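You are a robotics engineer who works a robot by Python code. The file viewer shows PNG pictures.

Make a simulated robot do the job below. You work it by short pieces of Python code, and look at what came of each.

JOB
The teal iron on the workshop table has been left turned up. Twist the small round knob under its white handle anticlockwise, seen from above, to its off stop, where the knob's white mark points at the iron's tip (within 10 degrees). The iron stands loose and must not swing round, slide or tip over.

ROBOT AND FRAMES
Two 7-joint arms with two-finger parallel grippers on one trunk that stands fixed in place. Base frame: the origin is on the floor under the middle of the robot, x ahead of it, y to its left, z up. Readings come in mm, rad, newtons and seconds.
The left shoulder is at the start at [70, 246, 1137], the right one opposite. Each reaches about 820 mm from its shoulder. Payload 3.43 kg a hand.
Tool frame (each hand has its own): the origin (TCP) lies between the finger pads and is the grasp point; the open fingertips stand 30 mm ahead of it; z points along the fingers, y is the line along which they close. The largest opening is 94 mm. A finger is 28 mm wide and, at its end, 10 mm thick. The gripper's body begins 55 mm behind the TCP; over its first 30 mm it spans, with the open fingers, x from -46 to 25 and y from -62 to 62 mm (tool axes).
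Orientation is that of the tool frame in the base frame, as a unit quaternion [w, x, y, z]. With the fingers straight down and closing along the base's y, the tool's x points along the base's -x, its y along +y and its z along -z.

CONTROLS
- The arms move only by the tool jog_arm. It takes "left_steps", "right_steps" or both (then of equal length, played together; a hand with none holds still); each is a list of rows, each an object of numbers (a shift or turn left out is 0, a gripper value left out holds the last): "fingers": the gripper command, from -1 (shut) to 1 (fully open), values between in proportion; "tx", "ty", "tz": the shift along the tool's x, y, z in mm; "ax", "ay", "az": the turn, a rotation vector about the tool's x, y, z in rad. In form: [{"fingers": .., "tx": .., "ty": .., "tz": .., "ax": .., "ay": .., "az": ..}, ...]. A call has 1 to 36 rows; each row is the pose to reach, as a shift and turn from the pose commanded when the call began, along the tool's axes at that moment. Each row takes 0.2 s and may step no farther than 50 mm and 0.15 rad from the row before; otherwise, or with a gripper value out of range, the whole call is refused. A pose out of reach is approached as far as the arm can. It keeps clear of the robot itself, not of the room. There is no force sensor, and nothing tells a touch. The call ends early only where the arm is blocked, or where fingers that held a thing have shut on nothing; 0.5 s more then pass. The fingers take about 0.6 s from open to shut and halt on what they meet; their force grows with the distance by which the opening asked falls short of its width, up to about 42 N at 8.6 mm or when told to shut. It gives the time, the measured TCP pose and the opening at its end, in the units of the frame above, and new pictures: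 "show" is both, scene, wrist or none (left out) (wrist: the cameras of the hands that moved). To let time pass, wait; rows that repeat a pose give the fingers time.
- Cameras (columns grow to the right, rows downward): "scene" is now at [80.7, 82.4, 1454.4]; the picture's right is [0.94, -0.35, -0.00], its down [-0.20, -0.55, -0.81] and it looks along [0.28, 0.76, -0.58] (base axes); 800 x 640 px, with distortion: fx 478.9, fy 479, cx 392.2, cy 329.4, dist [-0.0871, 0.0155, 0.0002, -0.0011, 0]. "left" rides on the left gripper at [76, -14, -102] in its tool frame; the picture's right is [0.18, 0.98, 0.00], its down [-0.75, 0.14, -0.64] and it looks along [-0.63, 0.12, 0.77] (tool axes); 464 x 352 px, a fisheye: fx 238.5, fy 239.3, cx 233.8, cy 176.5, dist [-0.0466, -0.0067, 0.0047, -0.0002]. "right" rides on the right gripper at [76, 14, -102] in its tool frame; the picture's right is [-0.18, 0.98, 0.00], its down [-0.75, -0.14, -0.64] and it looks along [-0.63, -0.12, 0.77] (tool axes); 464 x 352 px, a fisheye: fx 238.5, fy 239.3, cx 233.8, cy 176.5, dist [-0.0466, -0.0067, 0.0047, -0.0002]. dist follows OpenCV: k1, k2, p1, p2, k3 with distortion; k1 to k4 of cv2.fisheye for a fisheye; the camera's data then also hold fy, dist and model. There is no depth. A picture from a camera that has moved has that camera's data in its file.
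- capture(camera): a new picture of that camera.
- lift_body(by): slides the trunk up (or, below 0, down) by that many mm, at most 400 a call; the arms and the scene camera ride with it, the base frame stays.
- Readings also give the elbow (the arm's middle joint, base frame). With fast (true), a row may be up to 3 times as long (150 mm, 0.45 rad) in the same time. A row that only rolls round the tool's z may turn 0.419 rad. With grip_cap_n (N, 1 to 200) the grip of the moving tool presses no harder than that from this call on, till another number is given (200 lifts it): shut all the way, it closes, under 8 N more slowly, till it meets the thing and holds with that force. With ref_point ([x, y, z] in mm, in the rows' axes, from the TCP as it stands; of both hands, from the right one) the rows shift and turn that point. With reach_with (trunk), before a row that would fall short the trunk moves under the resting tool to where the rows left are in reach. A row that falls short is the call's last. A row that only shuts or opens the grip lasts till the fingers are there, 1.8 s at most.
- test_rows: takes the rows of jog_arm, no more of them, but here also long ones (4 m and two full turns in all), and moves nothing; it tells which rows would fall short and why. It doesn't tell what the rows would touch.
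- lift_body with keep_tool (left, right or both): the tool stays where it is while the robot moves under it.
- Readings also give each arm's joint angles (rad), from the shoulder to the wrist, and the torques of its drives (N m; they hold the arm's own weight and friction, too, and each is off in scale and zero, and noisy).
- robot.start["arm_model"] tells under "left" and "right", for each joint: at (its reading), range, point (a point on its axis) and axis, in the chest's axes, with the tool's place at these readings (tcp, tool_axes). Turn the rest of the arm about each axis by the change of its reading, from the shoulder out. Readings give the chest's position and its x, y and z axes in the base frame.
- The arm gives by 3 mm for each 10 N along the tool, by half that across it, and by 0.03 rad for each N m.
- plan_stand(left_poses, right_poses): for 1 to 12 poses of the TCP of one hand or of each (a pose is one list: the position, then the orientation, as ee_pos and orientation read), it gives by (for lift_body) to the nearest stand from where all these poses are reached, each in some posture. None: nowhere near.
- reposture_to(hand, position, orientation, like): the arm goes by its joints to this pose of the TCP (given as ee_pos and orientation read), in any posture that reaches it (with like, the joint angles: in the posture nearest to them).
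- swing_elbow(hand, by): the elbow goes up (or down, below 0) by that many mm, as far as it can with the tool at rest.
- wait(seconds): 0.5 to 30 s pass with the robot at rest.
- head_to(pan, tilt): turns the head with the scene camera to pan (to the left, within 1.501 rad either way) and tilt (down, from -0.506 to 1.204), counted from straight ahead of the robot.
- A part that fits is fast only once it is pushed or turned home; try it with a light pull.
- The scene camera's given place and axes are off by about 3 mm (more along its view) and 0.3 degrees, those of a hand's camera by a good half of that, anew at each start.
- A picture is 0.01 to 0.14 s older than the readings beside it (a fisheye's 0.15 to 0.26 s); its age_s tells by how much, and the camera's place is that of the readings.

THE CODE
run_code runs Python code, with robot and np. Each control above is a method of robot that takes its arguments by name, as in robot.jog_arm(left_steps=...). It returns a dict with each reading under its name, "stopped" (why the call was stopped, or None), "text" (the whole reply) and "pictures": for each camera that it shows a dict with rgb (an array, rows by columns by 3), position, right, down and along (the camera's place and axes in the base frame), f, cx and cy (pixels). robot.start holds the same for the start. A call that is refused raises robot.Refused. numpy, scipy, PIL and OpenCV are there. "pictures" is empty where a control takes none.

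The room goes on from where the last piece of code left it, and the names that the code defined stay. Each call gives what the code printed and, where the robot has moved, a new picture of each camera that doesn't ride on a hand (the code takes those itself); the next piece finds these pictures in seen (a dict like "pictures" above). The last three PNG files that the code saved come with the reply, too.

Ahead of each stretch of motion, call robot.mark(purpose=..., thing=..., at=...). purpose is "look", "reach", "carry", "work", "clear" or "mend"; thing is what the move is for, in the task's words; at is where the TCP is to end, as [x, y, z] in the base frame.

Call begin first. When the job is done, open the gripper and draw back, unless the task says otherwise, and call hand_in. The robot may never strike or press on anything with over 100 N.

Request:
begin()

```text
The code runs in /workdir/runs/start0.
time_s: 0.0
left_ee_pos: [377.9, 441.7, 1102.8]
left_orientation: [0.0, 0.0, 1.0, 0.0]
left_gripper_width: 94.0
left_joint angles: [2.934, -0.14, -0.693, 1.969, 0.634, -1.311, -0.422]
left_joint torques: [8.26, -3.11, -1.88, -6.34, 0.02, -0.09, -0.11]
left_elbow: [149.2, 226.7, 1417.5]
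right_ee_pos: [424.6, 18.3, 1200.1]
right_orientation: [0.0, 0.0, 1.0, 0.0]
right_gripper_width: 94.2
right_joint angles: [2.555, 0.152, 1.126, 1.442, 1.951, 1.885, -2.7]
right_joint torques: [12.8, 3.33, 5.73, -6.86, -0.01, 0.06, -0.04]
right_elbow: [241.3, -264.3, 1372.0]
trunk travel left (down, up): [-717.0, 123.0]
chest position: [-0.6, 0.6, 1137.4]
chest axes: [[1.0, 0.0004, -0.0001], [-0.0004, 1.0, -0.0001], [0.0001, 0.0001, 1.0]]
head pan, tilt: [1.215, 0.625]
at 0 s; pictures: scene
```

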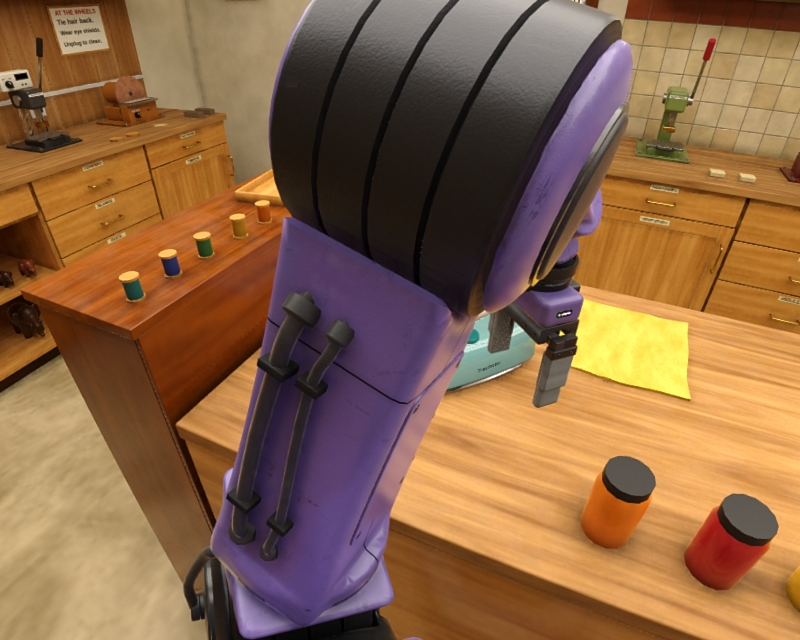

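```python
from PIL import Image
import cv2
print(robot.start.keys())
print(robot.start['arm_model'])
def save(p,name,s=1):
    im=Image.fromarray(p['rgb'])
    if s!=1: im=im.resize((im.width*s,im.height*s),Image.LANCZOS)
    im.save(name)
L0=robot.capture(camera='left')['pictures']['left']; R0=robot.capture(camera='right')['pictures']['right']
S0=robot.capture(camera='scene')['pictures']['scene']
save(L0,'l.png',2); save(R0,'r.png',2)
print({k:v for k,v in L0.items() if k!='rgb'})
print({k:v for k,v in S0.items() if k!='rgb'})
```

```text
dict_keys(['stopped', 'text', 'time_s', 'left_ee_pos', 'left_orientation', 'left_gripper_width', 'left_joint angles', 'left_joint torques', 'left_elbow', 'right_ee_pos', 'right_orientation', 'right_gripper_width', 'right_joint angles', 'right_joint torques', 'right_elbow', 'trunk travel left (down, up)', 'chest position', 'chest axes', 'head pan, tilt', 'pictures', 'arm_model'])
{'left': {'at': [2.93407, -0.13963, -0.69255, 1.96943, 0.63408, -1.31127, -0.4222], 'range': [[-1.15192, 2.96706], [-0.40143, 2.56563], [-2.56563, 2.56563], [0.03491, 2.51327], [-2.86234, 2.86234], [-2.86234, 2.86234], [-3.00197, 3.00197]], 'point': [[69.9, 176.9, 0.1], [69.9, 246.1, 0.1], [87.6, 234.0, 84.3], [151.8, 224.6, 278.6], [233.9, 296.2, 256.9], [377.6, 441.0, 156.4], [377.6, 441.0, 101.4]], 'axis': [[0.0, -1.0, -0.0001], [-0.9786, 0.0, 0.2059], [-0.2039, 0.1394, -0.969], [-0.6028, 0.7621, 0.2364], [-0.6318, -0.6368, 0.4419], [0.3545, -0.7902, 0.5], [-0.0006, -0.0005, 1.0]], 'slides': [False, False, False, False, False, False, False], 'tcp': [377.7, 441.1, -33.6], 'tool_axes': [[-1.0, 0.0001, -0.0006], [0.0001, 1.0, 0.0005], [0.0006, 0.0005, -1.0]]}, 'right': {'at': [2.55534, 0.15132, 1.12504, 1.44129, 1.95215, 1.88548, -2.69933], 'range': [[-1.15192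, 2.96706], [-0.40143, 2.56563], [-2.56563, 2.56563], [0.03491, 2.51327], [-2.86234, 2.86234], [-2.86234, 2.86234], [-3.00197, 3.00197]], 'point': [[69.9, -177.2, 0.1], [69.9, -246.4, 0.0], [117.4, -259.5, 71.6], [241.1, -263.6, 234.8], [309.2, -178.9, 257.6], [423.2, 17.8, 253.6], [423.2, 17.8, 198.6]], 'axis': [[0.0, -1.0, -0.0001], [0.8331, 0.0001, -0.5532], [0.5468, -0.1509, 0.8235], [-0.7157, 0.4262, 0.5533], [0.5014, 0.865, -0.0177], [-0.3706, 0.7828, -0.4999], [0.0001, 0.0004, -1.0]], 'slides': [False, False, False, False, False, False, False], 'tcp': [423.2, 17.9, 63.6], 'tool_axes': [[-1.0, 0.0, -0.0001], [0.0, 1.0, 0.0004], [0.0001, 0.0004, -1.0]]}}
{'position': array([ 302. ,  426.8, 1206.4]), 'right': array([-1.834e-01,  9.831e-01,  3.000e-04]), 'down': array([0.7537, 0.1405, 0.6421]), 'along': array([ 0.6311,  0.118 , -0.7666]), 'f': 238.5, 'cx': 233.8, 'cy': 176.5, 'fy': 239.3, 'dist': array([-0.0466, -0.0067,  0.0047, -0.0002]), 'model': 'fisheye', 'age_s': 0.174}
{'position': array([  80.7,   82.4, 1454.4]), 'right': array([ 9.372e-01, -3.489e-01, -1.000e-04]), 'down': array([-0.204 , -0.5478, -0.8114]), 'along': array([ 0.283 ,  0.7604, -0.5846]), 'f': 478.9, 'cx': 392.2, 'cy': 329.4, 'fy': 479.0, 'dist': array([-0.0871,  0.0155,  0.0002, -0.0011,  0.    ]), 'model': 'radial', 'age_s': 0.027}
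at 0 s; pictures: l.png, r.png
```

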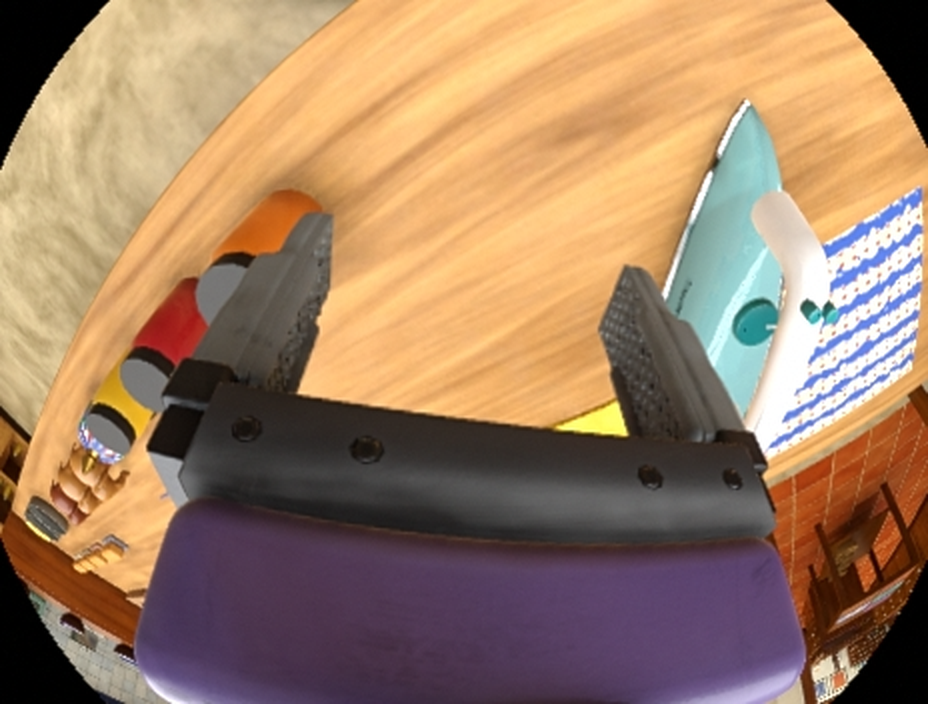

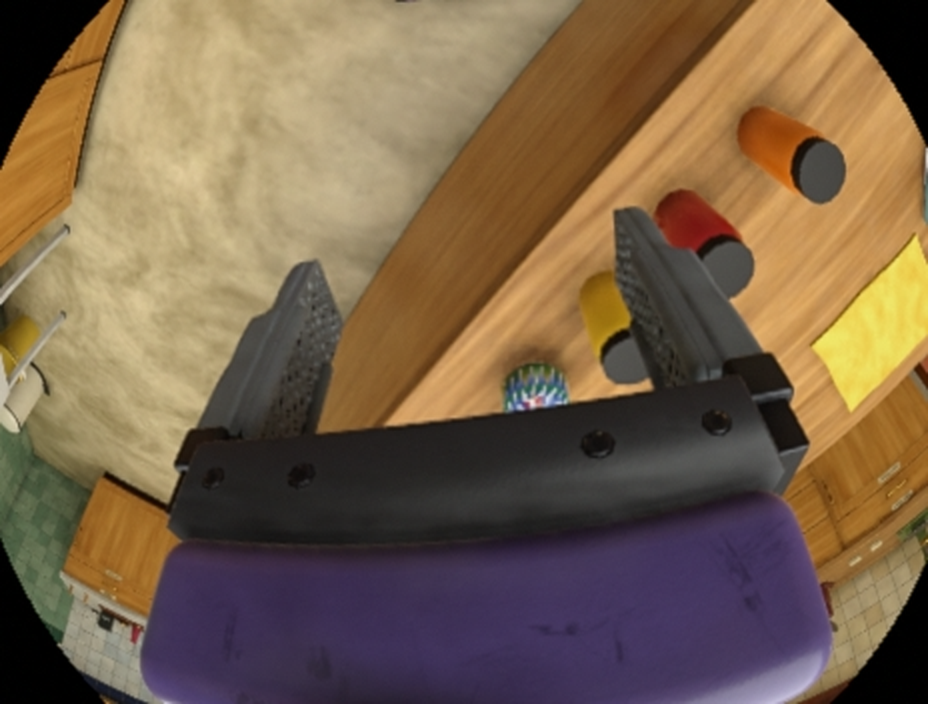

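```python
from scipy.spatial.transform import Rotation as Rot
def KD(p):
    return np.array([[p['f'],0,p['cx']],[0,p['fy'],p['cy']],[0,0,1.]]),np.array(p['dist'],float)
def RC(p): return np.stack([p['right'],p['down'],p['along']],1)
def ray(p,uv):
    K,D=KD(p); a=np.array(uv,float).reshape(-1,1,2)
    if p['model']=='fisheye':
        x=(a[:,0,0]-K[0,2])/K[0,0]; y=(a[:,0,1]-K[1,2])/K[1,1]; td=np.hypot(x,y); t=td.copy()
        for i in range(30):
            t=t-(t*(1+D[0]*t**2+D[1]*t**4+D[2]*t**6+D[3]*t**8)-td)/(1+3*D[0]*t**2+5*D[1]*t**4+7*D[2]*t**6+9*D[3]*t**8)
        d=np.stack([x/td*np.sin(t),y/td*np.sin(t),np.cos(t)],1)
    else:
        n=cv2.undistortPointsIter(a,K,D,None,None,(3,100,1e-9)).reshape(-1,2); d=np.c_[n,np.ones(len(n))]
    d=d@RC(p).T; d/=np.linalg.norm(d,axis=1)[:,None]
    return d[0] if np.ndim(uv)==1 else d
def proj(p,P):
    K,D=KD(p); X=(np.array(P,float).reshape(-1,3)-p['position'])@RC(p)
    if p['model']=='fisheye':
        r=np.hypot(X[:,0],X[:,1])+1e-12; t=np.arctan2(r,X[:,2]); td=t*(1+D[0]*t**2+D[1]*t**4+D[2]*t**6+D[3]*t**8)
        o=np.stack([K[0,0]*td*X[:,0]/r+K[0,2],K[1,1]*td*X[:,1]/r+K[1,2]],1)
    else:
        o=cv2.projectPoints(X.reshape(-1,1,3),np.zeros(3),np.zeros(3),K,D)[0].reshape(-1,2)
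    return o[0] if np.ndim(P)==1 else o
def onz(p,uv,z):
    d=ray(p,uv); return p['position']+d*((z-p['position'][2])/d[...,2])[...,None]
def tri(obs):
    A=np.zeros((3,3));b=np.zeros(3)
    for p,uv in obs:
        d=ray(p,uv);M=np.eye(3)-np.outer(d,d);A+=M;b+=M@p['position']
    X=np.linalg.solve(A,b)
    return X.round(1),[np.round(proj(p,X)-uv,1) for p,uv in obs]
from PIL import ImageDraw
def crop(p,box,s,name,grid=10,pts=None):
    x0,y0,x1,y1=box
    im=Image.fromarray(p['rgb']).crop(box).resize(((x1-x0)*s,(y1-y0)*s),Image.BICUBIC)
    d=ImageDraw.Draw(im)
    for x in range((x0//grid+1)*grid,x1,grid):
        X=(x-x0+.5)*s; d.line([X,0,X,6],fill=(0,0,0)); d.text((X-8,7),str(x),fill=(255,0,0))
    for y in range((y0//grid+1)*grid,y1,grid):
        Y=(y-y0+.5)*s; d.line([0,Y,6,Y],fill=(0,0,0)); d.text((8,Y-5),str(y),fill=(255,0,0))
    if pts is not None:
        for u,v in pts:
            X=(u-x0+.5)*s;Y=(v-y0+.5)*s; d.ellipse([X-1.2,Y-1.2,X+1.2,Y+1.2],fill=(255,0,0))
    im.save(name)
crop(L0,(310,35,450,245),5,'a.png')
crop(S0,(430,280,710,420),4,'b.png',20)
print('orange lid',tri([(S0,(629,479)),(R0,(411.5,85.5))]))
print('red lid',tri([(S0,(748,519)),(R0,(364,134))]))
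print('cloth corner',tri([(S0,(690,399)),(R0,(406.5,172.5))]))
print('cloth corner2',tri([(S0,(688,322)),(R0,(425,205))]))
```

```text
orange lid (array([463.9, 306.7, 992.8]), [array([ 0.6, -2.8]), array([-1.4, -1.4])])
red lid (array([548.4, 209.6, 997.1]), [array([ 0.5, -3. ]), array([-1.4, -1.5])])
cloth corner (array([747.4, 434.1, 906.5]), [array([ 0.3, -0.7]), array([-0.2, -0.4])])
cloth corner2 (array([935.3, 609. , 901.5]), [array([-0.4,  0.6]), array([0.1, 0.4])])
at 0 s; pictures: a.png, b.png
```

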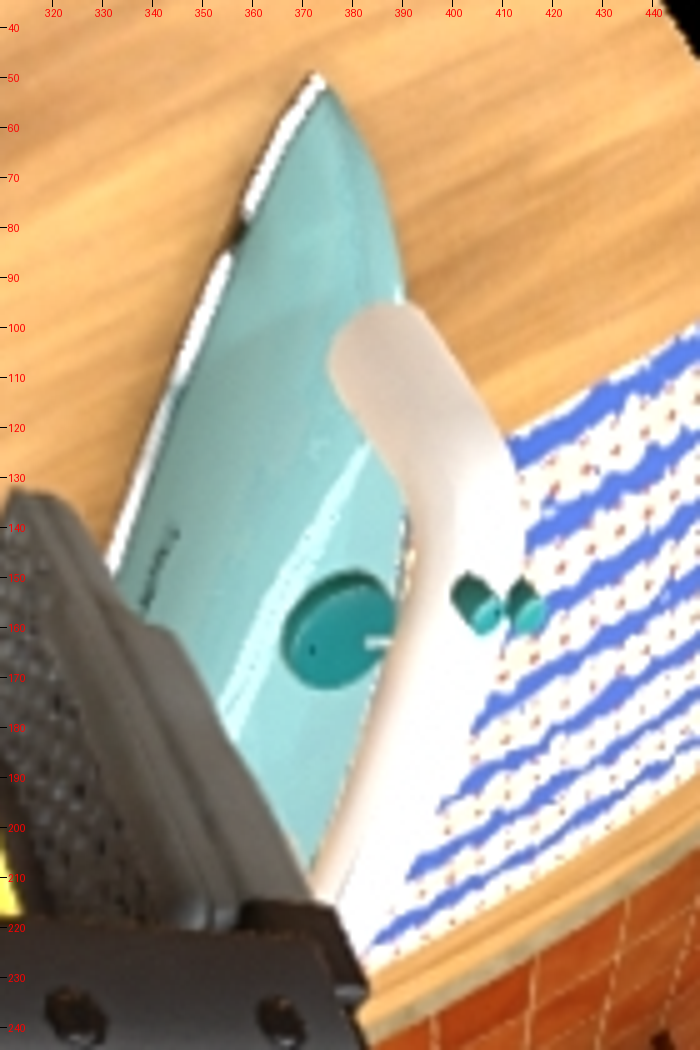

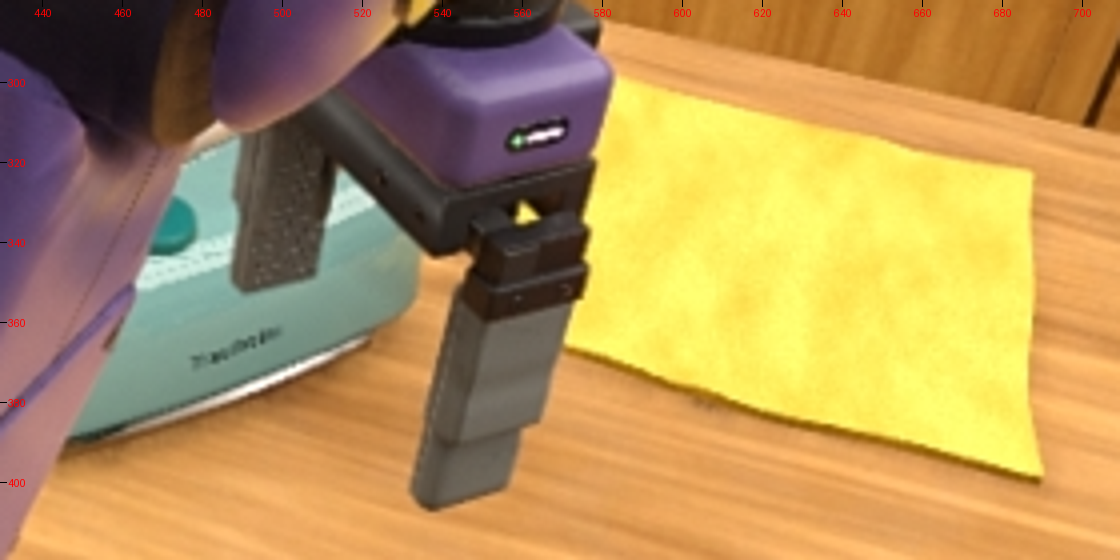

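```python
print('logo front',tri([(S0,(477.5,369.5)),(L0,(344.3,140.7))]))
print('logo rear',tri([(S0,(499.5,361.5)),(L0,(337.5,158))]))
print('knob',tri([(S0,(470,334)),(L0,(377.5,162))]))
for z in (900,905,910):
    print(z,'tip',onz(L0,(373,49),z).round(),'side',onz(L0,[(357,79),(343,110),(330,147)],z).round(), onz(S0,[(448,389),(480,383),(522,365)],z).round())
for z in (960,970,980,990): print(z,onz(L0,[(377.5,162),(387,163),(366,164)],z).round())
for z in (1020,1030,1040,1050): print(z,onz(L0,[(407,158),(415.5,157.5),(374,213)],z).round())
print(onz(S0,[(177,425),(400,520),(690,639),(590,287),(799,335)],905).round())
```

```text
logo front (array([447.2, 635.2, 901.3]), [array([-0.5, -0. ]), array([-0.3,  0.3])])
logo rear (array([477.1, 624.5, 918.6]), [array([-3.5,  0.3]), array([-2.4,  2.8])])
knob (array([436.2, 660.7, 966.5]), [array([-1.7, -0.8]), array([-1.9,  0.6])])
900 tip [288. 624. 900.] side [[343. 615. 900.]
 [397. 611. 900.]
 [465. 616. 900.]] [[377. 609. 900.]
 [436. 603. 900.]
 [531. 619. 900.]]
905 tip [289. 621. 905.] side [[342. 611. 905.]
 [396. 608. 905.]
 [462. 613. 905.]] [[375. 604. 905.]
 [432. 598. 905.]
 [527. 614. 905.]]
910 tip [289. 618. 910.] side [[342. 608. 910.]
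 [394. 605. 910.]
 [459. 610. 910.]] [[372. 599. 910.]
 [429. 594. 910.]
 [522. 609. 910.]]
960 [[438. 670. 960.]
 [435. 690. 960.]
 [446. 651. 960.]]
970 [[432. 660. 970.]
 [430. 680. 970.]
 [440. 641. 970.]]
980 [[427. 650. 980.]
 [425. 669. 980.]
 [434. 632. 980.]]
990 [[421. 641. 990.]
 [419. 658. 990.]
 [428. 623. 990.]]
1020 [[ 389.  655. 1020.]
 [ 384.  671. 1020.]
 [ 485.  662. 1020.]]
1030 [[ 384.  643. 1030.]
 [ 380.  658. 1030.]
 [ 475.  649. 1030.]]
1040 [[ 379.  631. 1040.]
 [ 375.  644. 1040.]
 [ 465.  636. 1040.]]
1050 [[ 375.  618. 1050.]
 [ 371.  631. 1050.]
 [ 456.  624. 1050.]]
[[ -57.  675.  905.]
 [ 211.  404.  905.]
 [ 448.  153.  905.]
 [ 827.  795.  905.]
 [1126.  486.  905.]]
at 0 s; pictures: none, as the robot has not moved
```

```python
def Rtool(psi,phi):
    psi,phi=np.radians([psi,phi])
    z=np.array([np.cos(psi)*np.cos(phi),np.sin(psi)*np.cos(phi),-np.sin(phi)])
    x=np.array([np.cos(psi)*np.sin(phi),np.sin(psi)*np.sin(phi),np.cos(phi)])
    return np.stack([x,np.cross(z,x),z],1)
def q2R(q): return Rot.from_quat([q[1],q[2],q[3],q[0]]).as_matrix()
def R2q(R):
    q=Rot.from_matrix(R).as_quat(); return [float(q[3]),float(q[0]),float(q[1]),float(q[2])]
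def rows_from(p0,R0_,poses,fingers=None):
    out=[]
    for i,(p,R) in enumerate(poses):
        t=R0_.T@(p-p0); a=Rot.from_matrix(R0_.T@R).as_rotvec()
        r=dict(tx=float(t[0]),ty=float(t[1]),tz=float(t[2]),ax=float(a[0]),ay=float(a[1]),az=float(a[2]))
        if fingers is not None:
            f=fingers[i] if np.ndim(fingers) else fingers
            if f is not None: r['fingers']=float(f)
        out.append(r)
    return out
def interp(p0,Ra,p1,Rb,n,ease=True):
    a=Rot.from_matrix(Ra.T@Rb).as_rotvec(); o=[]
    for i in range(1,n+1):
        s=i/n
        if ease: s=0.5*s+0.5*(1-np.cos(np.pi*s))/2
        o.append((p0+(p1-p0)*s,Ra@Rot.from_rotvec(a*s).as_matrix()))
    return o
AM=robot.start['arm_model']['left']; chest=np.array(robot.start['chest position'])
def fk(q,pts=False):
    R=np.eye(3);t=np.zeros(3);P=[]
    for i in range(7):
        ax=np.array(AM['axis'][i]);ax/=np.linalg.norm(ax);pt=np.array(AM['point'][i])
        P.append(R@pt+t+chest)
        Ri=Rot.from_rotvec(ax*(q[i]-AM['at'][i])).as_matrix()
        t=t+R@(pt-Ri@pt);R=R@Ri
    p=R@np.array(AM['tcp'])+t+chest; Rt=R@np.array(AM['tool_axes']).T
    return (p,Rt,np.array(P)) if pts else (p,Rt)
from scipy.optimize import least_squares
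rng_=np.array(AM['range'])
def ik(p,R,q0,w=0.01):
    def f(q):
        a,b=fk(q); return np.r_[(a-p)/100,Rot.from_matrix(b@R.T).as_rotvec(),w*(q-q0)]
    s=least_squares(f,np.clip(q0,rng_[:,0]+1e-3,rng_[:,1]-1e-3),bounds=(rng_[:,0],rng_[:,1]))
    return s.x,np.linalg.norm(s.fun[:6])
pc=np.array(robot.start['left_ee_pos']);Rc=q2R(robot.start['left_orientation'])
K0=np.array([434,664,966.])
Rp=Rtool(82,25); pp=K0-Rp[:,2]*125+[0,0,10]
print(pp)
path=interp(pc,Rc,pp,Rp,20)
ext=[(K0-Rtool(a,25)[:,2]*20+[0,0,8],Rtool(a,25)) for a in (82,95,107,120,132)]
print(robot.test_rows(left_steps=rows_from(pc,Rc,path+ext))['text'])
q=np.array(robot.start['left_joint angles'])
for p,R in path+ext:
    q,e=ik(p,R,q); print(q.round(2),round(e,4),fk(q,1)[2][3].round())
```

```text
[ 418.23329186  551.81404226 1028.82728272]
every row is in reach
[ 2.91 -0.14 -0.69  1.96  0.61 -1.3  -0.45] 0.0 [ 157.  224. 1414.]
[ 2.89 -0.15 -0.68  1.95  0.58 -1.3  -0.48] 0.0 [ 163.  222. 1412.]
[ 2.87 -0.16 -0.67  1.94  0.54 -1.28 -0.52] 0.0 [ 170.  220. 1409.]
[ 2.84 -0.17 -0.67  1.93  0.49 -1.26 -0.56] 0.0 [ 177.  217. 1406.]
[ 2.81 -0.18 -0.66  1.92  0.44 -1.24 -0.61] 0.0 [ 185.  213. 1403.]
[ 2.78 -0.19 -0.65  1.92  0.38 -1.2  -0.66] 0.0 [ 192.  209. 1399.]
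[ 2.75 -0.21 -0.64  1.92  0.32 -1.16 -0.71] 0.0 [ 200.  203. 1394.]
[ 2.72 -0.23 -0.64  1.92  0.25 -1.11 -0.77] 0.0 [ 207.  197. 1389.]
[ 2.69 -0.25 -0.63  1.94  0.17 -1.04 -0.83] 0.0 [ 215.  191. 1383.]
[ 2.66 -0.28 -0.63  1.95  0.09 -0.97 -0.88] 0.0 [ 222.  184. 1377.]
[ 2.63 -0.31 -0.63  1.97  0.01 -0.9  -0.93] 0.0 [ 229.  176. 1370.]
[ 2.59 -0.33 -0.64  1.99 -0.07 -0.81 -0.98] 0.0 [ 236.  168. 1363.]
[ 2.55 -0.37 -0.65  2.02 -0.16 -0.73 -1.01] 0.0 [ 243.  160. 1354.]
[ 2.51 -0.4  -0.66  2.04 -0.24 -0.64 -1.05] 0.0 [ 251.  151. 1344.]
[ 2.49 -0.4  -0.66  2.06 -0.41 -0.57 -0.99] 0.0001 [ 254.  150. 1340.]
[ 2.47 -0.4  -0.65  2.08 -0.59 -0.51 -0.91] 0.0001 [ 258.  150. 1337.]
[ 2.45 -0.4  -0.65  2.1  -0.79 -0.47 -0.8 ] 0.0001 [ 263.  150. 1333.]
[ 2.43 -0.4  -0.66  2.12 -0.98 -0.44 -0.68] 0.0001 [ 267.  150. 1329.]
[ 2.41 -0.4  -0.66  2.13 -1.15 -0.42 -0.55] 0.0001 [ 270.  150. 1325.]
[ 2.39 -0.4  -0.67  2.14 -1.31 -0.41 -0.44] 0.0001 [ 274.  151. 1321.]
[ 2.2  -0.07 -0.75  1.89 -1.69 -0.44 -0.15] 0.0003 [ 316.  247. 1291.]
[ 2.26  0.09 -0.6   1.73 -1.17 -0.79 -0.5 ] 0.0002 [ 306.  289. 1302.]
[ 2.22  0.17 -0.53  1.55 -0.86 -1.06 -0.57] 0.0001 [ 310.  310. 1288.]
[ 2.13  0.24 -0.49  1.32 -0.58 -1.35 -0.57] 0.0001 [ 319.  329. 1262.]
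[ 2.01  0.31 -0.46  1.06 -0.33 -1.64 -0.51] 0.0001 [ 327.  348. 1228.]
at 0 s; pictures: scene
```

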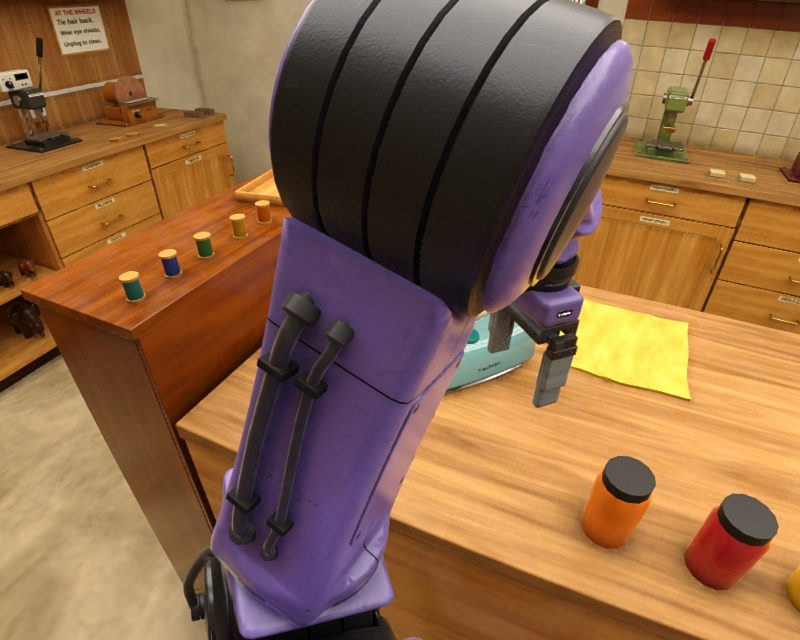

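```python
robot.mark(purpose='reach',thing='knob of the iron',at=pp.round().tolist())
path=interp(pc,Rc,pp,Rp,18)
r=robot.jog_arm(left_steps=rows_from(pc,Rc,path),show='both')
print(r['text'])
pc,Rc=pp,Rp
L1=robot.capture(camera='left')['pictures']['left']; S1=r['pictures']['scene']
save(L1,'l.png',2)
```

```text
time_s: 4.6
left_ee_pos: [418.3, 552.7, 1029.3]
left_orientation: [-0.352, 0.637, 0.553, 0.405]
left_gripper_width: 94.0
left_joint angles: [2.574, -0.133, -0.49, 2.149, -1.454, -0.74, -0.318]
left_joint torques: [10.56, -2.93, -3.29, -3.93, -0.3, -0.71, -0.1]
left_elbow: [247.5, 219.3, 1368.5]
right_ee_pos: [424.9, 18.5, 1199.9]
right_orientation: [0.0, 0.0, 1.0, 0.0]
right_gripper_width: 94.2
right_joint angles: [2.553, 0.15, 1.126, 1.442, 1.951, 1.883, -2.698]
right_joint torques: [12.53, 3.25, 5.72, -6.98, -0.04, 0.1, -0.03]
right_elbow: [243.0, -263.4, 1370.8]
left joints allow a turn about the tool's z of: [2.618, -1.92]
trunk travel left (down, up): [-717.0, 123.0]
chest position: [-0.4, 0.8, 1137.9]
chest axes: [[1.0, 0.0, -0.0003], [0.0, 1.0, -0.0002], [0.0003, 0.0002, 1.0]]
head pan, tilt: [1.215, 0.625]
at 5 s; pictures: scene, l.png
```

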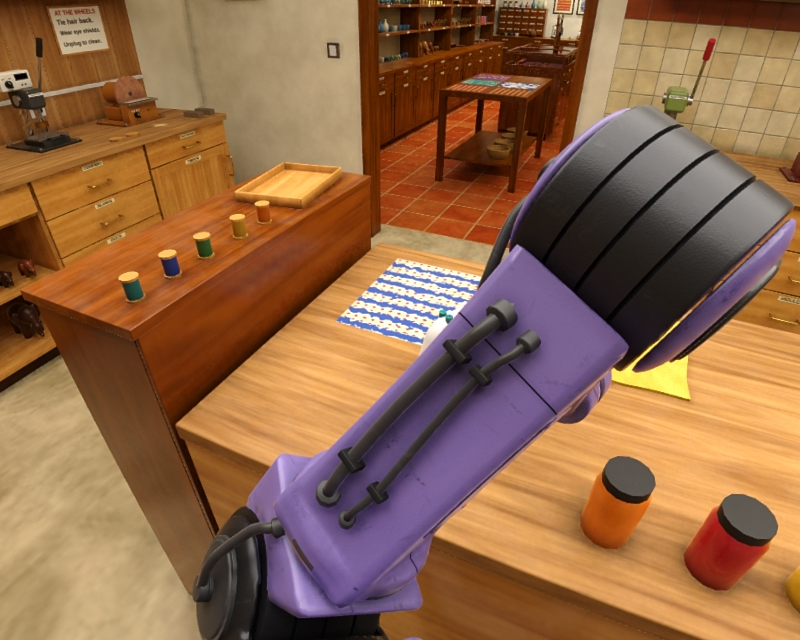

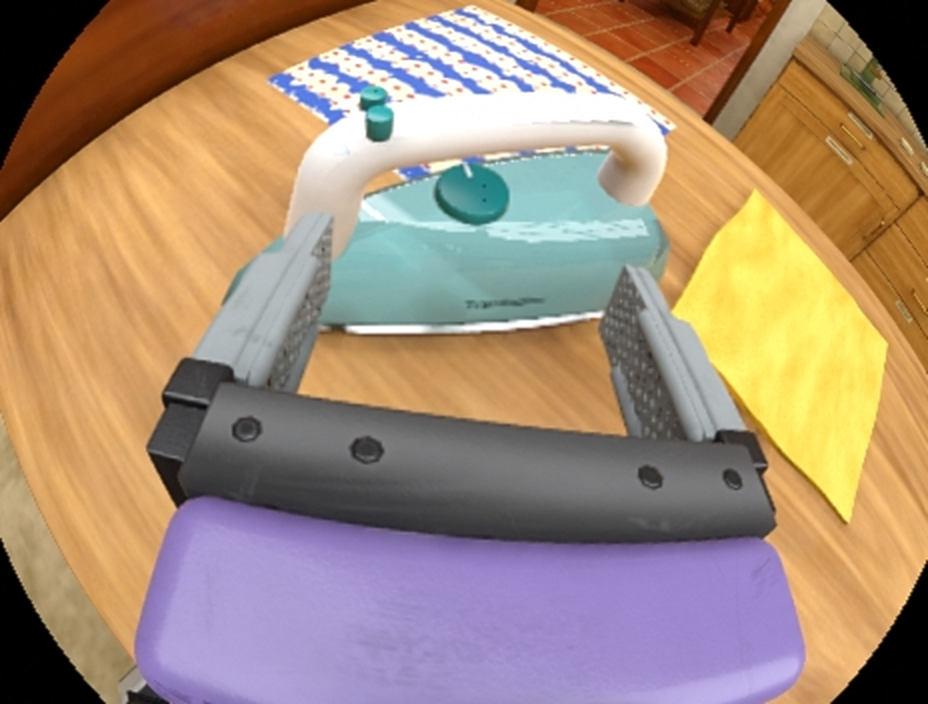

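```python
def avgcap(cam,n=6):
    ps=[robot.capture(camera=cam)['pictures'][cam] for i in range(n)]
    p=dict(ps[-1]); p['rgb']=np.mean([x['rgb'] for x in ps],0).round().astype(np.uint8); return p
L1=avgcap('left')
print(L1['position'],L1['along'])
crop(L1,(100,30,350,180),5,'a.png')
crop(L1,(205,68,270,125),14,'b.png',5)
crop(L0,(358,138,425,182),14,'c.png',5)
```

```text
[ 395.9  493.5 1142.7] [ 0.1782  0.4064 -0.8961]
at 5 s; pictures: a.png, b.png, c.png
```

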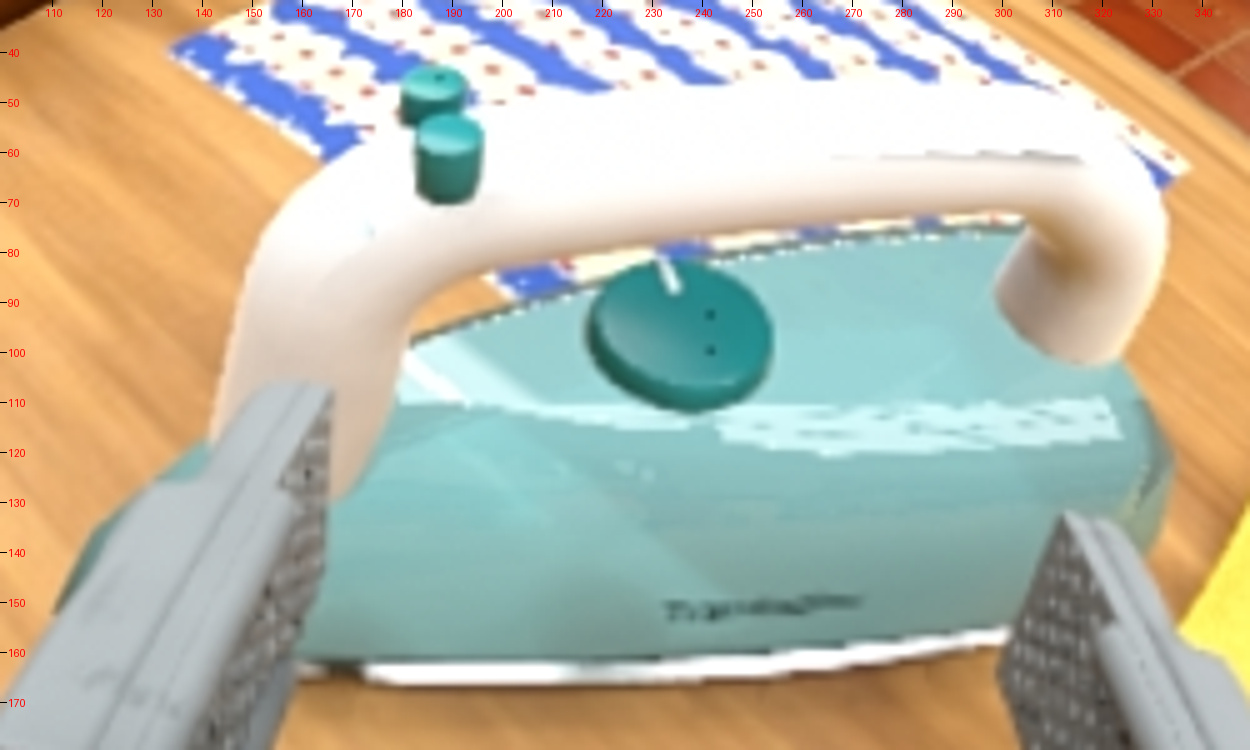

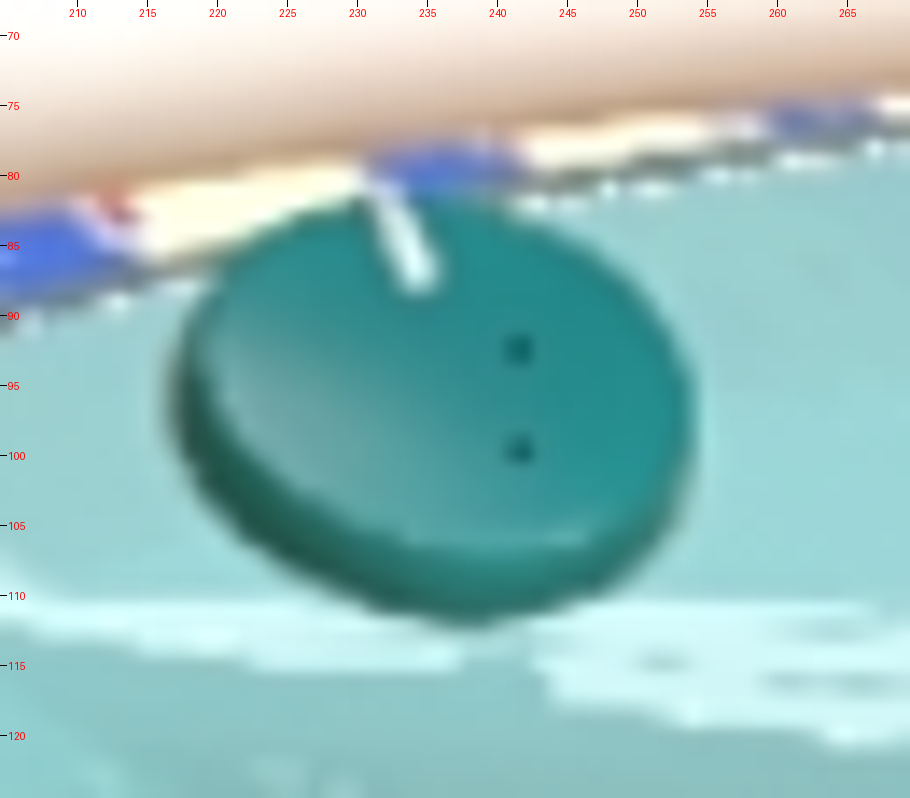

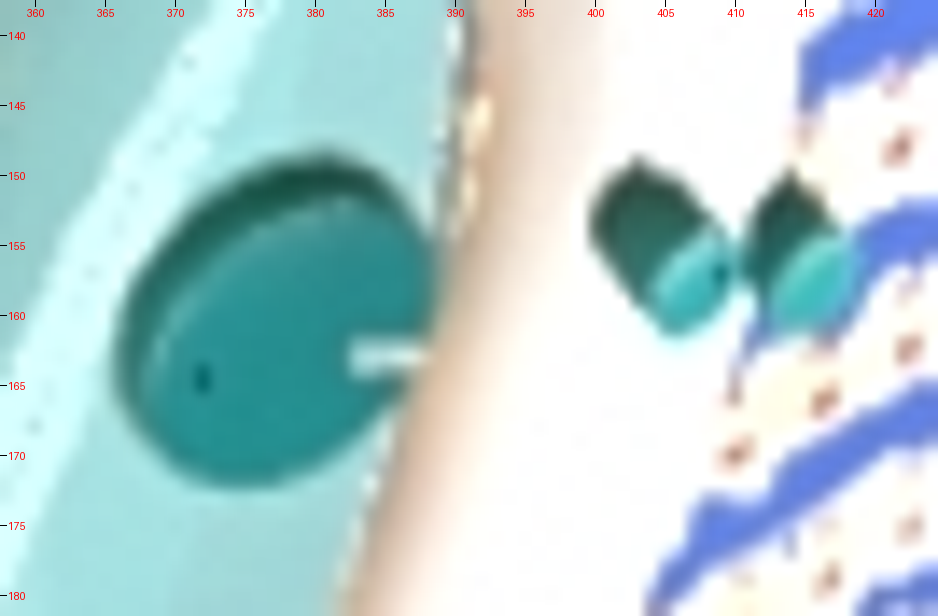

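```python
print('mark inner',tri([(L1,(234.6,88)),(L0,(382.7,163))]))
print('btn near',tri([(L1,(189.3,56)),(L0,(407,157.7))]))
print('btn far',tri([(L1,(186.2,46)),(L0,(415.7,157.7))]))
print('logo f',tri([(L1,(233,151.5)),(L0,(344.3,140.7))]))
print('cloth corner',tri([(L1,(423.5,261)),(S0,(690,399))]))
print('cloth corner2',tri([(L1,(444,172)),(S0,(688,322))]))
print('blue corner',tri([(L1,(133,39.5)),(S1,(337,321))]))
def c14(box,pts): return np.array([(box[0]+x/14-.5,box[1]+y/14-.5) for x,y in pts])
top1=c14((205,68),[(215,280),(260,232),(330,203),(450,196),(530,216),(610,262),(670,330),(694,410),(672,485),(610,532),(500,552),(400,535),(300,485),(230,420),(198,345)])
bot1=c14((205,68),[(168,400),(190,475),(250,545),(350,603),(460,628),(560,615),(640,565)])
top0=c14((358,138),[(148,385),(170,315),(220,250),(290,208),(360,198),(410,225),(395,412),(340,460),(260,488),(190,476),(155,435)])
bot0=c14((358,138),[(113,360),(128,290),(175,220),(240,172),(320,150),(370,165)])
def res(x):
    cx,cy,zt,zb,r=x; o=[]
    for p,uv,z in ((L1,top1,zt),(L1,bot1,zb),(L0,top0,zt),(L0,bot0,zb)):
        P=onz(p,uv,z); o.append(np.hypot(P[:,0]-cx,P[:,1]-cy)-r)
    return np.concatenate(o)
s=least_squares(res,[434,664,966,958,19]); print(s.x.round(1),np.abs(s.fun).max().round(2),s.fun.std().round(2))
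kx,ky,zt,zb,kr=s.x
m=onz(L1,[(234.4,87.3),(231.7,81)],zt+.5); print(m, np.degrees(np.arctan2(m[:,1]-ky,m[:,0]-kx)))
for z in (903,906,909):
    t=onz(L0,(373,49.5),z); print(t,np.degrees(np.arctan2(t[1]-ky,t[0]-kx))%360)
crop(S1,(330,250,500,360),6,'a.png')
```

```text
mark inner (array([441.2, 689.1, 953.4]), [array([-0. ,  0.4]), array([0.3, 0.2])])
btn near (array([ 389.3,  657.5, 1019.2]), [array([-0.3,  1.2]), array([0.6, 0.6])])
btn far (array([ 385.4,  674. , 1019. ]), [array([-0.2,  0.9]), array([0.4, 0.5])])
logo f (array([443.9, 632.1, 906.7]), [array([0. , 0.2]), array([0.1, 0. ])])
cloth corner (array([784. , 453.3, 876. ]), [array([-0.4,  0.2]), array([ 0.3, -0.5])])
cloth corner2 (array([970.6, 630.7, 881.7]), [array([-0.2,  0.4]), array([ 0.1, -0.5])])
blue corner (array([262. , 903.6, 880.8]), [array([-0.3,  1.6]), array([-0.1, -1.6])])
[444.1 684.8 949.1 939.9  20.8] 1.49 0.6
[[442.07198543 694.90074849 949.58257612]
 [439.48799124 705.78719895 949.58257612]] [101.46053589 102.44607119]
[289.24807207 622.45811373 903.        ] 201.93166754647035
[289.37416233 620.52345868 906.        ] 202.56142237218054
[289.50025259 618.58880363 909.        ] 203.18649100292416
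at 5 s; pictures: a.png
```

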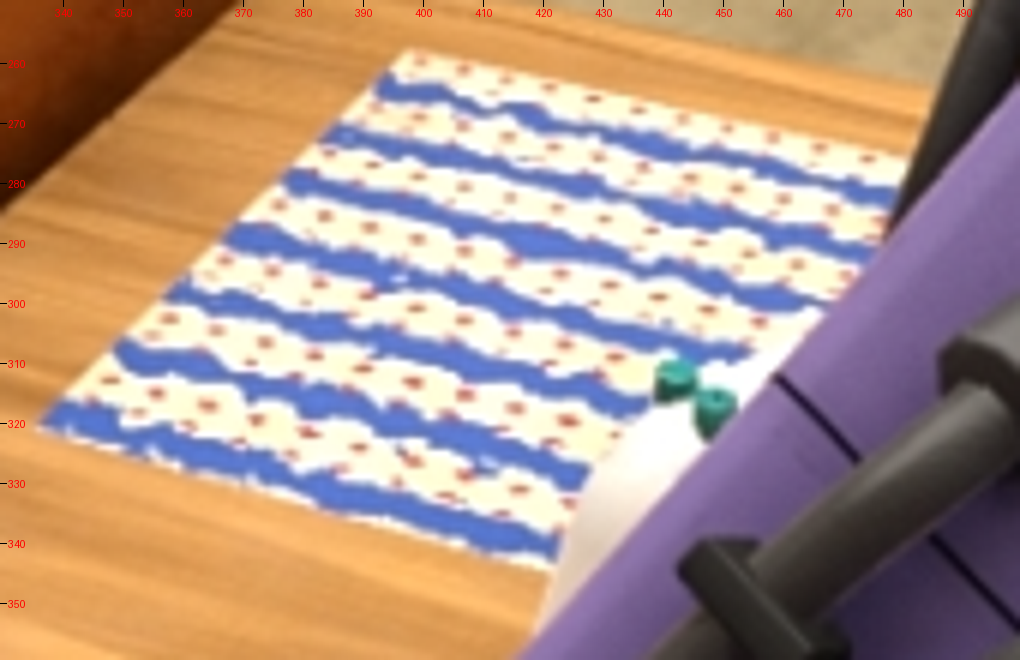

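```python
print(tri([(L1,(189.3,56)),(L0,(407,157.7)),(S1,(448.7,316))]),tri([(L1,(186.2,46)),(L0,(415.7,157.7)),(S1,(442,311))]))
def ortho(p,z,x0,x1,y0,y1,s):
    xs=np.arange(x0,x1,1/s);ys=np.arange(y1,y0,-1/s);X,Y=np.meshgrid(xs,ys)
    uv=proj(p,np.c_[X.ravel(),Y.ravel(),np.full(X.size,z)]).reshape(*X.shape,2).astype(np.float32)
    return cv2.remap(p['rgb'],uv[...,0],uv[...,1],cv2.INTER_CUBIC)
ims=[ortho(p,880,100,750,300,1000,1) for p in (L0,L1,S0,S1)]
Image.fromarray(np.vstack([np.hstack(ims[:2]),np.hstack(ims[2:])])).save('a.png')
for z in (880,883,886):
    t=onz(L0,(373,49.5),z); print(t,np.degrees(np.arctan2(t[1]-ky,t[0]-kx))%360)
```

```text
(array([ 389.1,  652.4, 1021.7]), [array([-0.8,  2.4]), array([-0.7,  0.9]), array([-1. , -1.2])]) (array([ 385.2,  668.7, 1021.6]), [array([-0.8,  1.7]), array([-0.7,  0.9]), array([-0.8, -1. ])])
[288.28138011 637.29046909 880.        ] 196.95972999260363
[288.40747037 635.35581404 883.        ] 197.62161972878704
[288.53356062 633.42115899 886.        ] 198.2797486869564
at 5 s; pictures: a.png
```

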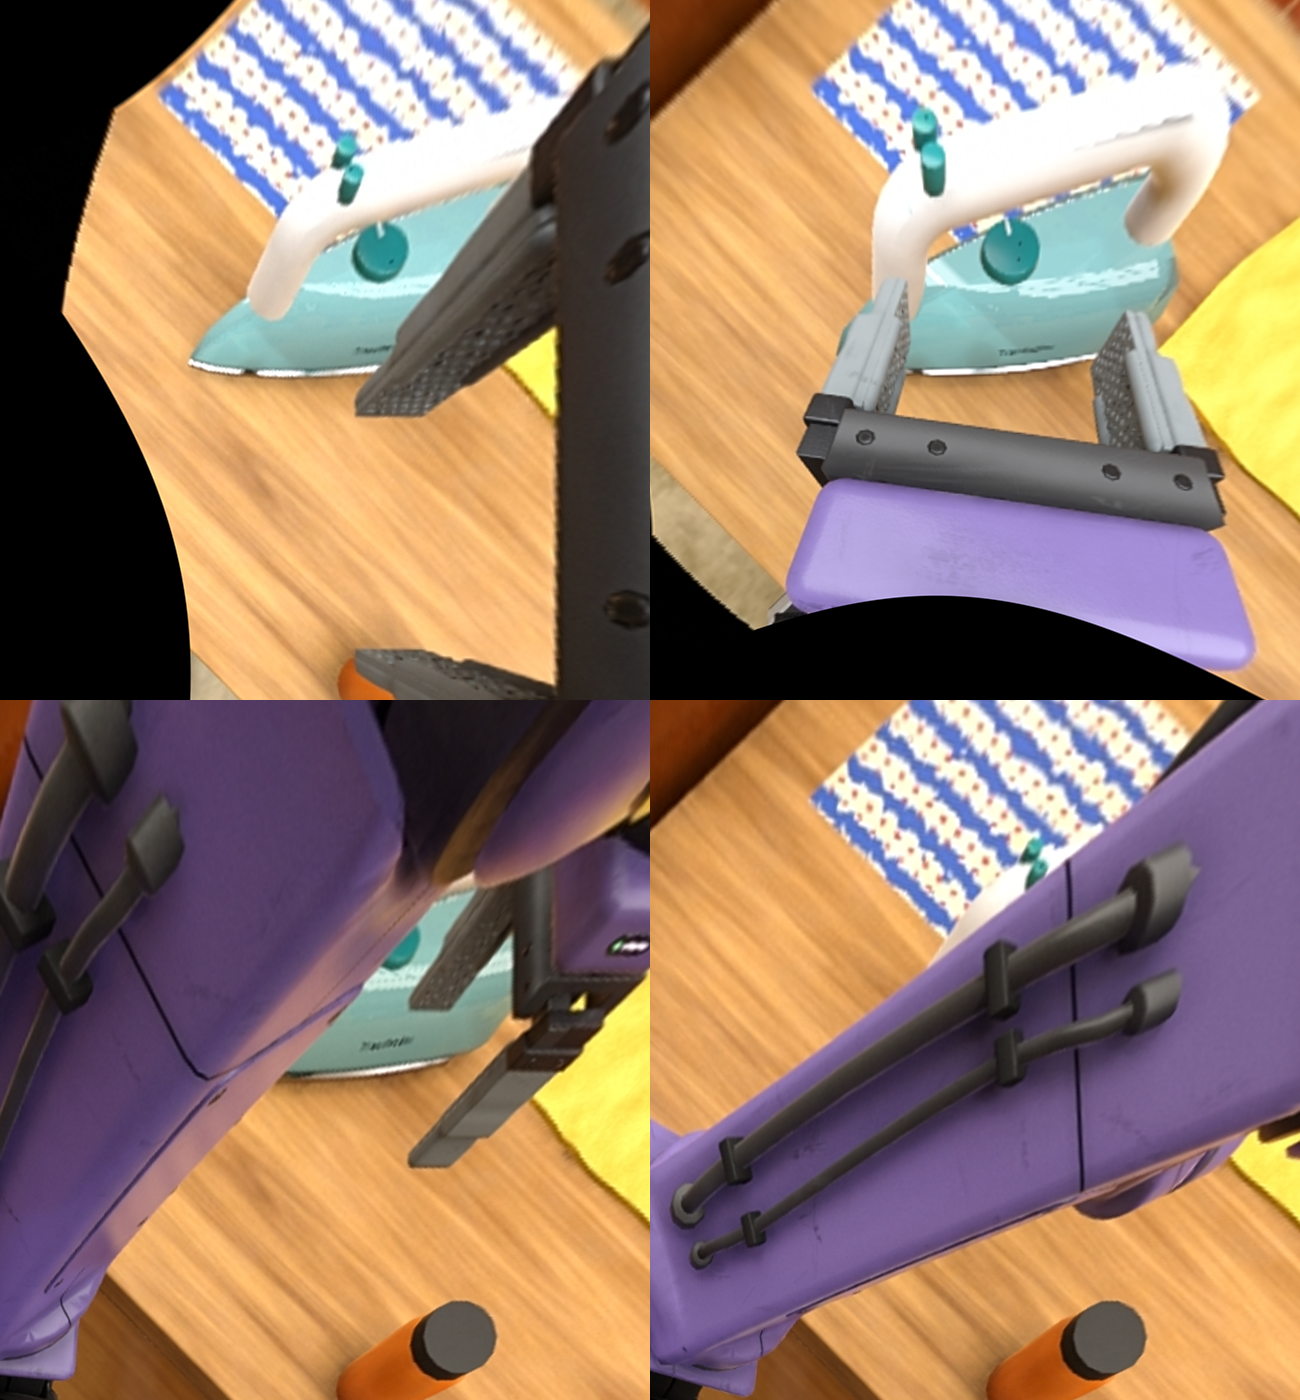

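```python
ang=np.radians(17.5); U=np.array([np.cos(ang),np.sin(ang),0]); V=np.array([-np.sin(ang),np.cos(ang),0]); Z=np.array([0,0,1.])
K=np.array([443.5,682,0])
def toI(P): P=np.array(P)-K; return np.stack([P@U,P@V,P@Z],-1)
def onv(p,uv,v=0):
    d=ray(p,uv); t=(v-(p['position']-K)@V)/(d@V); return p['position']+d*np.array(t)[...,None]
for a,b in [((195,51),(198,84)),((240,47),(240,77.5)),((280,45),(280,72.5)),((152,78),(183,92)),((143,112),(176,118)),((333,80),(304,77)),((327,97),(299,87))]:
    da,db=ray(L1,a),ray(L1,b); c=onv(L1,((a[0]+b[0])/2,(a[1]+b[1])/2))
    print(toI(c).round(1),'r',round(np.linalg.norm(c-L1['position'])*np.sin(np.arccos(da@db)/2),1))
print('jar base front',onz(S1,[(584,530),(607,548),(626,538)],880).round())
for z in (950,960,970,980): print(z,onz(S1,[(629,479),(603,478),(655,482)],z).round())
print('sole',toI(onz(L1,[(175,166),(210,167),(250,165),(298,159)],881)).round())
p0=np.array(robot.start['left_ee_pos']);R0_=q2R(robot.start['left_orientation'])
def boxpts(x0,x1,y0,y1,z0,z1,n=25):
    t=np.linspace(0,1,n);o=[]
    for a in (0,1):
        for b in (0,1):
            o+= [np.c_[x0+(x1-x0)*t,np.full(n,(y0,y1)[a]),np.full(n,(z0,z1)[b])],np.c_[np.full(n,(x0,x1)[a]),y0+(y1-y0)*t,np.full(n,(z0,z1)[b])],np.c_[np.full(n,(x0,x1)[a]),np.full(n,(y0,y1)[b]),z0+(z1-z0)*t]]
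    return np.vstack(o)
T=np.vstack([boxpts(-46,25,-62,62,-85,-55),boxpts(-14,14,47,57,-55,30),boxpts(-14,14,-57,-47,-55,30)])
crop(S0,(470,180,630,420),5,'a.png',20,proj(S0,p0+T@R0_.T))
crop(L0,(60,90,400,300),4,'b.png',20,proj(L0,p0+T@R0_.T))
```

```text
[-49.5  -0.  999.8] r 16.1
[ -5.7  -0.  999.7] r 15.8
[  40.3   -0.  1001.3] r 15.4
[-77.2  -0.  983.9] r 16.8
[-88.2  -0.  941.8] r 18.6
[115.1  -0.  965.6] r 19.7
[119.9  -0.  937.5] r 21.1
jar base front [[439. 316. 880.]
 [451. 283. 880.]
 [484. 285. 880.]]
950 [[496. 324. 950.]
 [465. 339. 950.]
 [525. 308. 950.]]
960 [[488. 320. 960.]
 [458. 334. 960.]
 [516. 303. 960.]]
970 [[480. 315. 970.]
 [450. 329. 970.]
 [507. 299. 970.]]
980 [[471. 310. 980.]
 [442. 323. 980.]
 [498. 294. 980.]]
sole [[-82. -34. 881.]
 [-41. -47. 881.]
 [  9. -59. 881.]
 [ 79. -69. 881.]]
at 5 s; pictures: a.png, b.png
```

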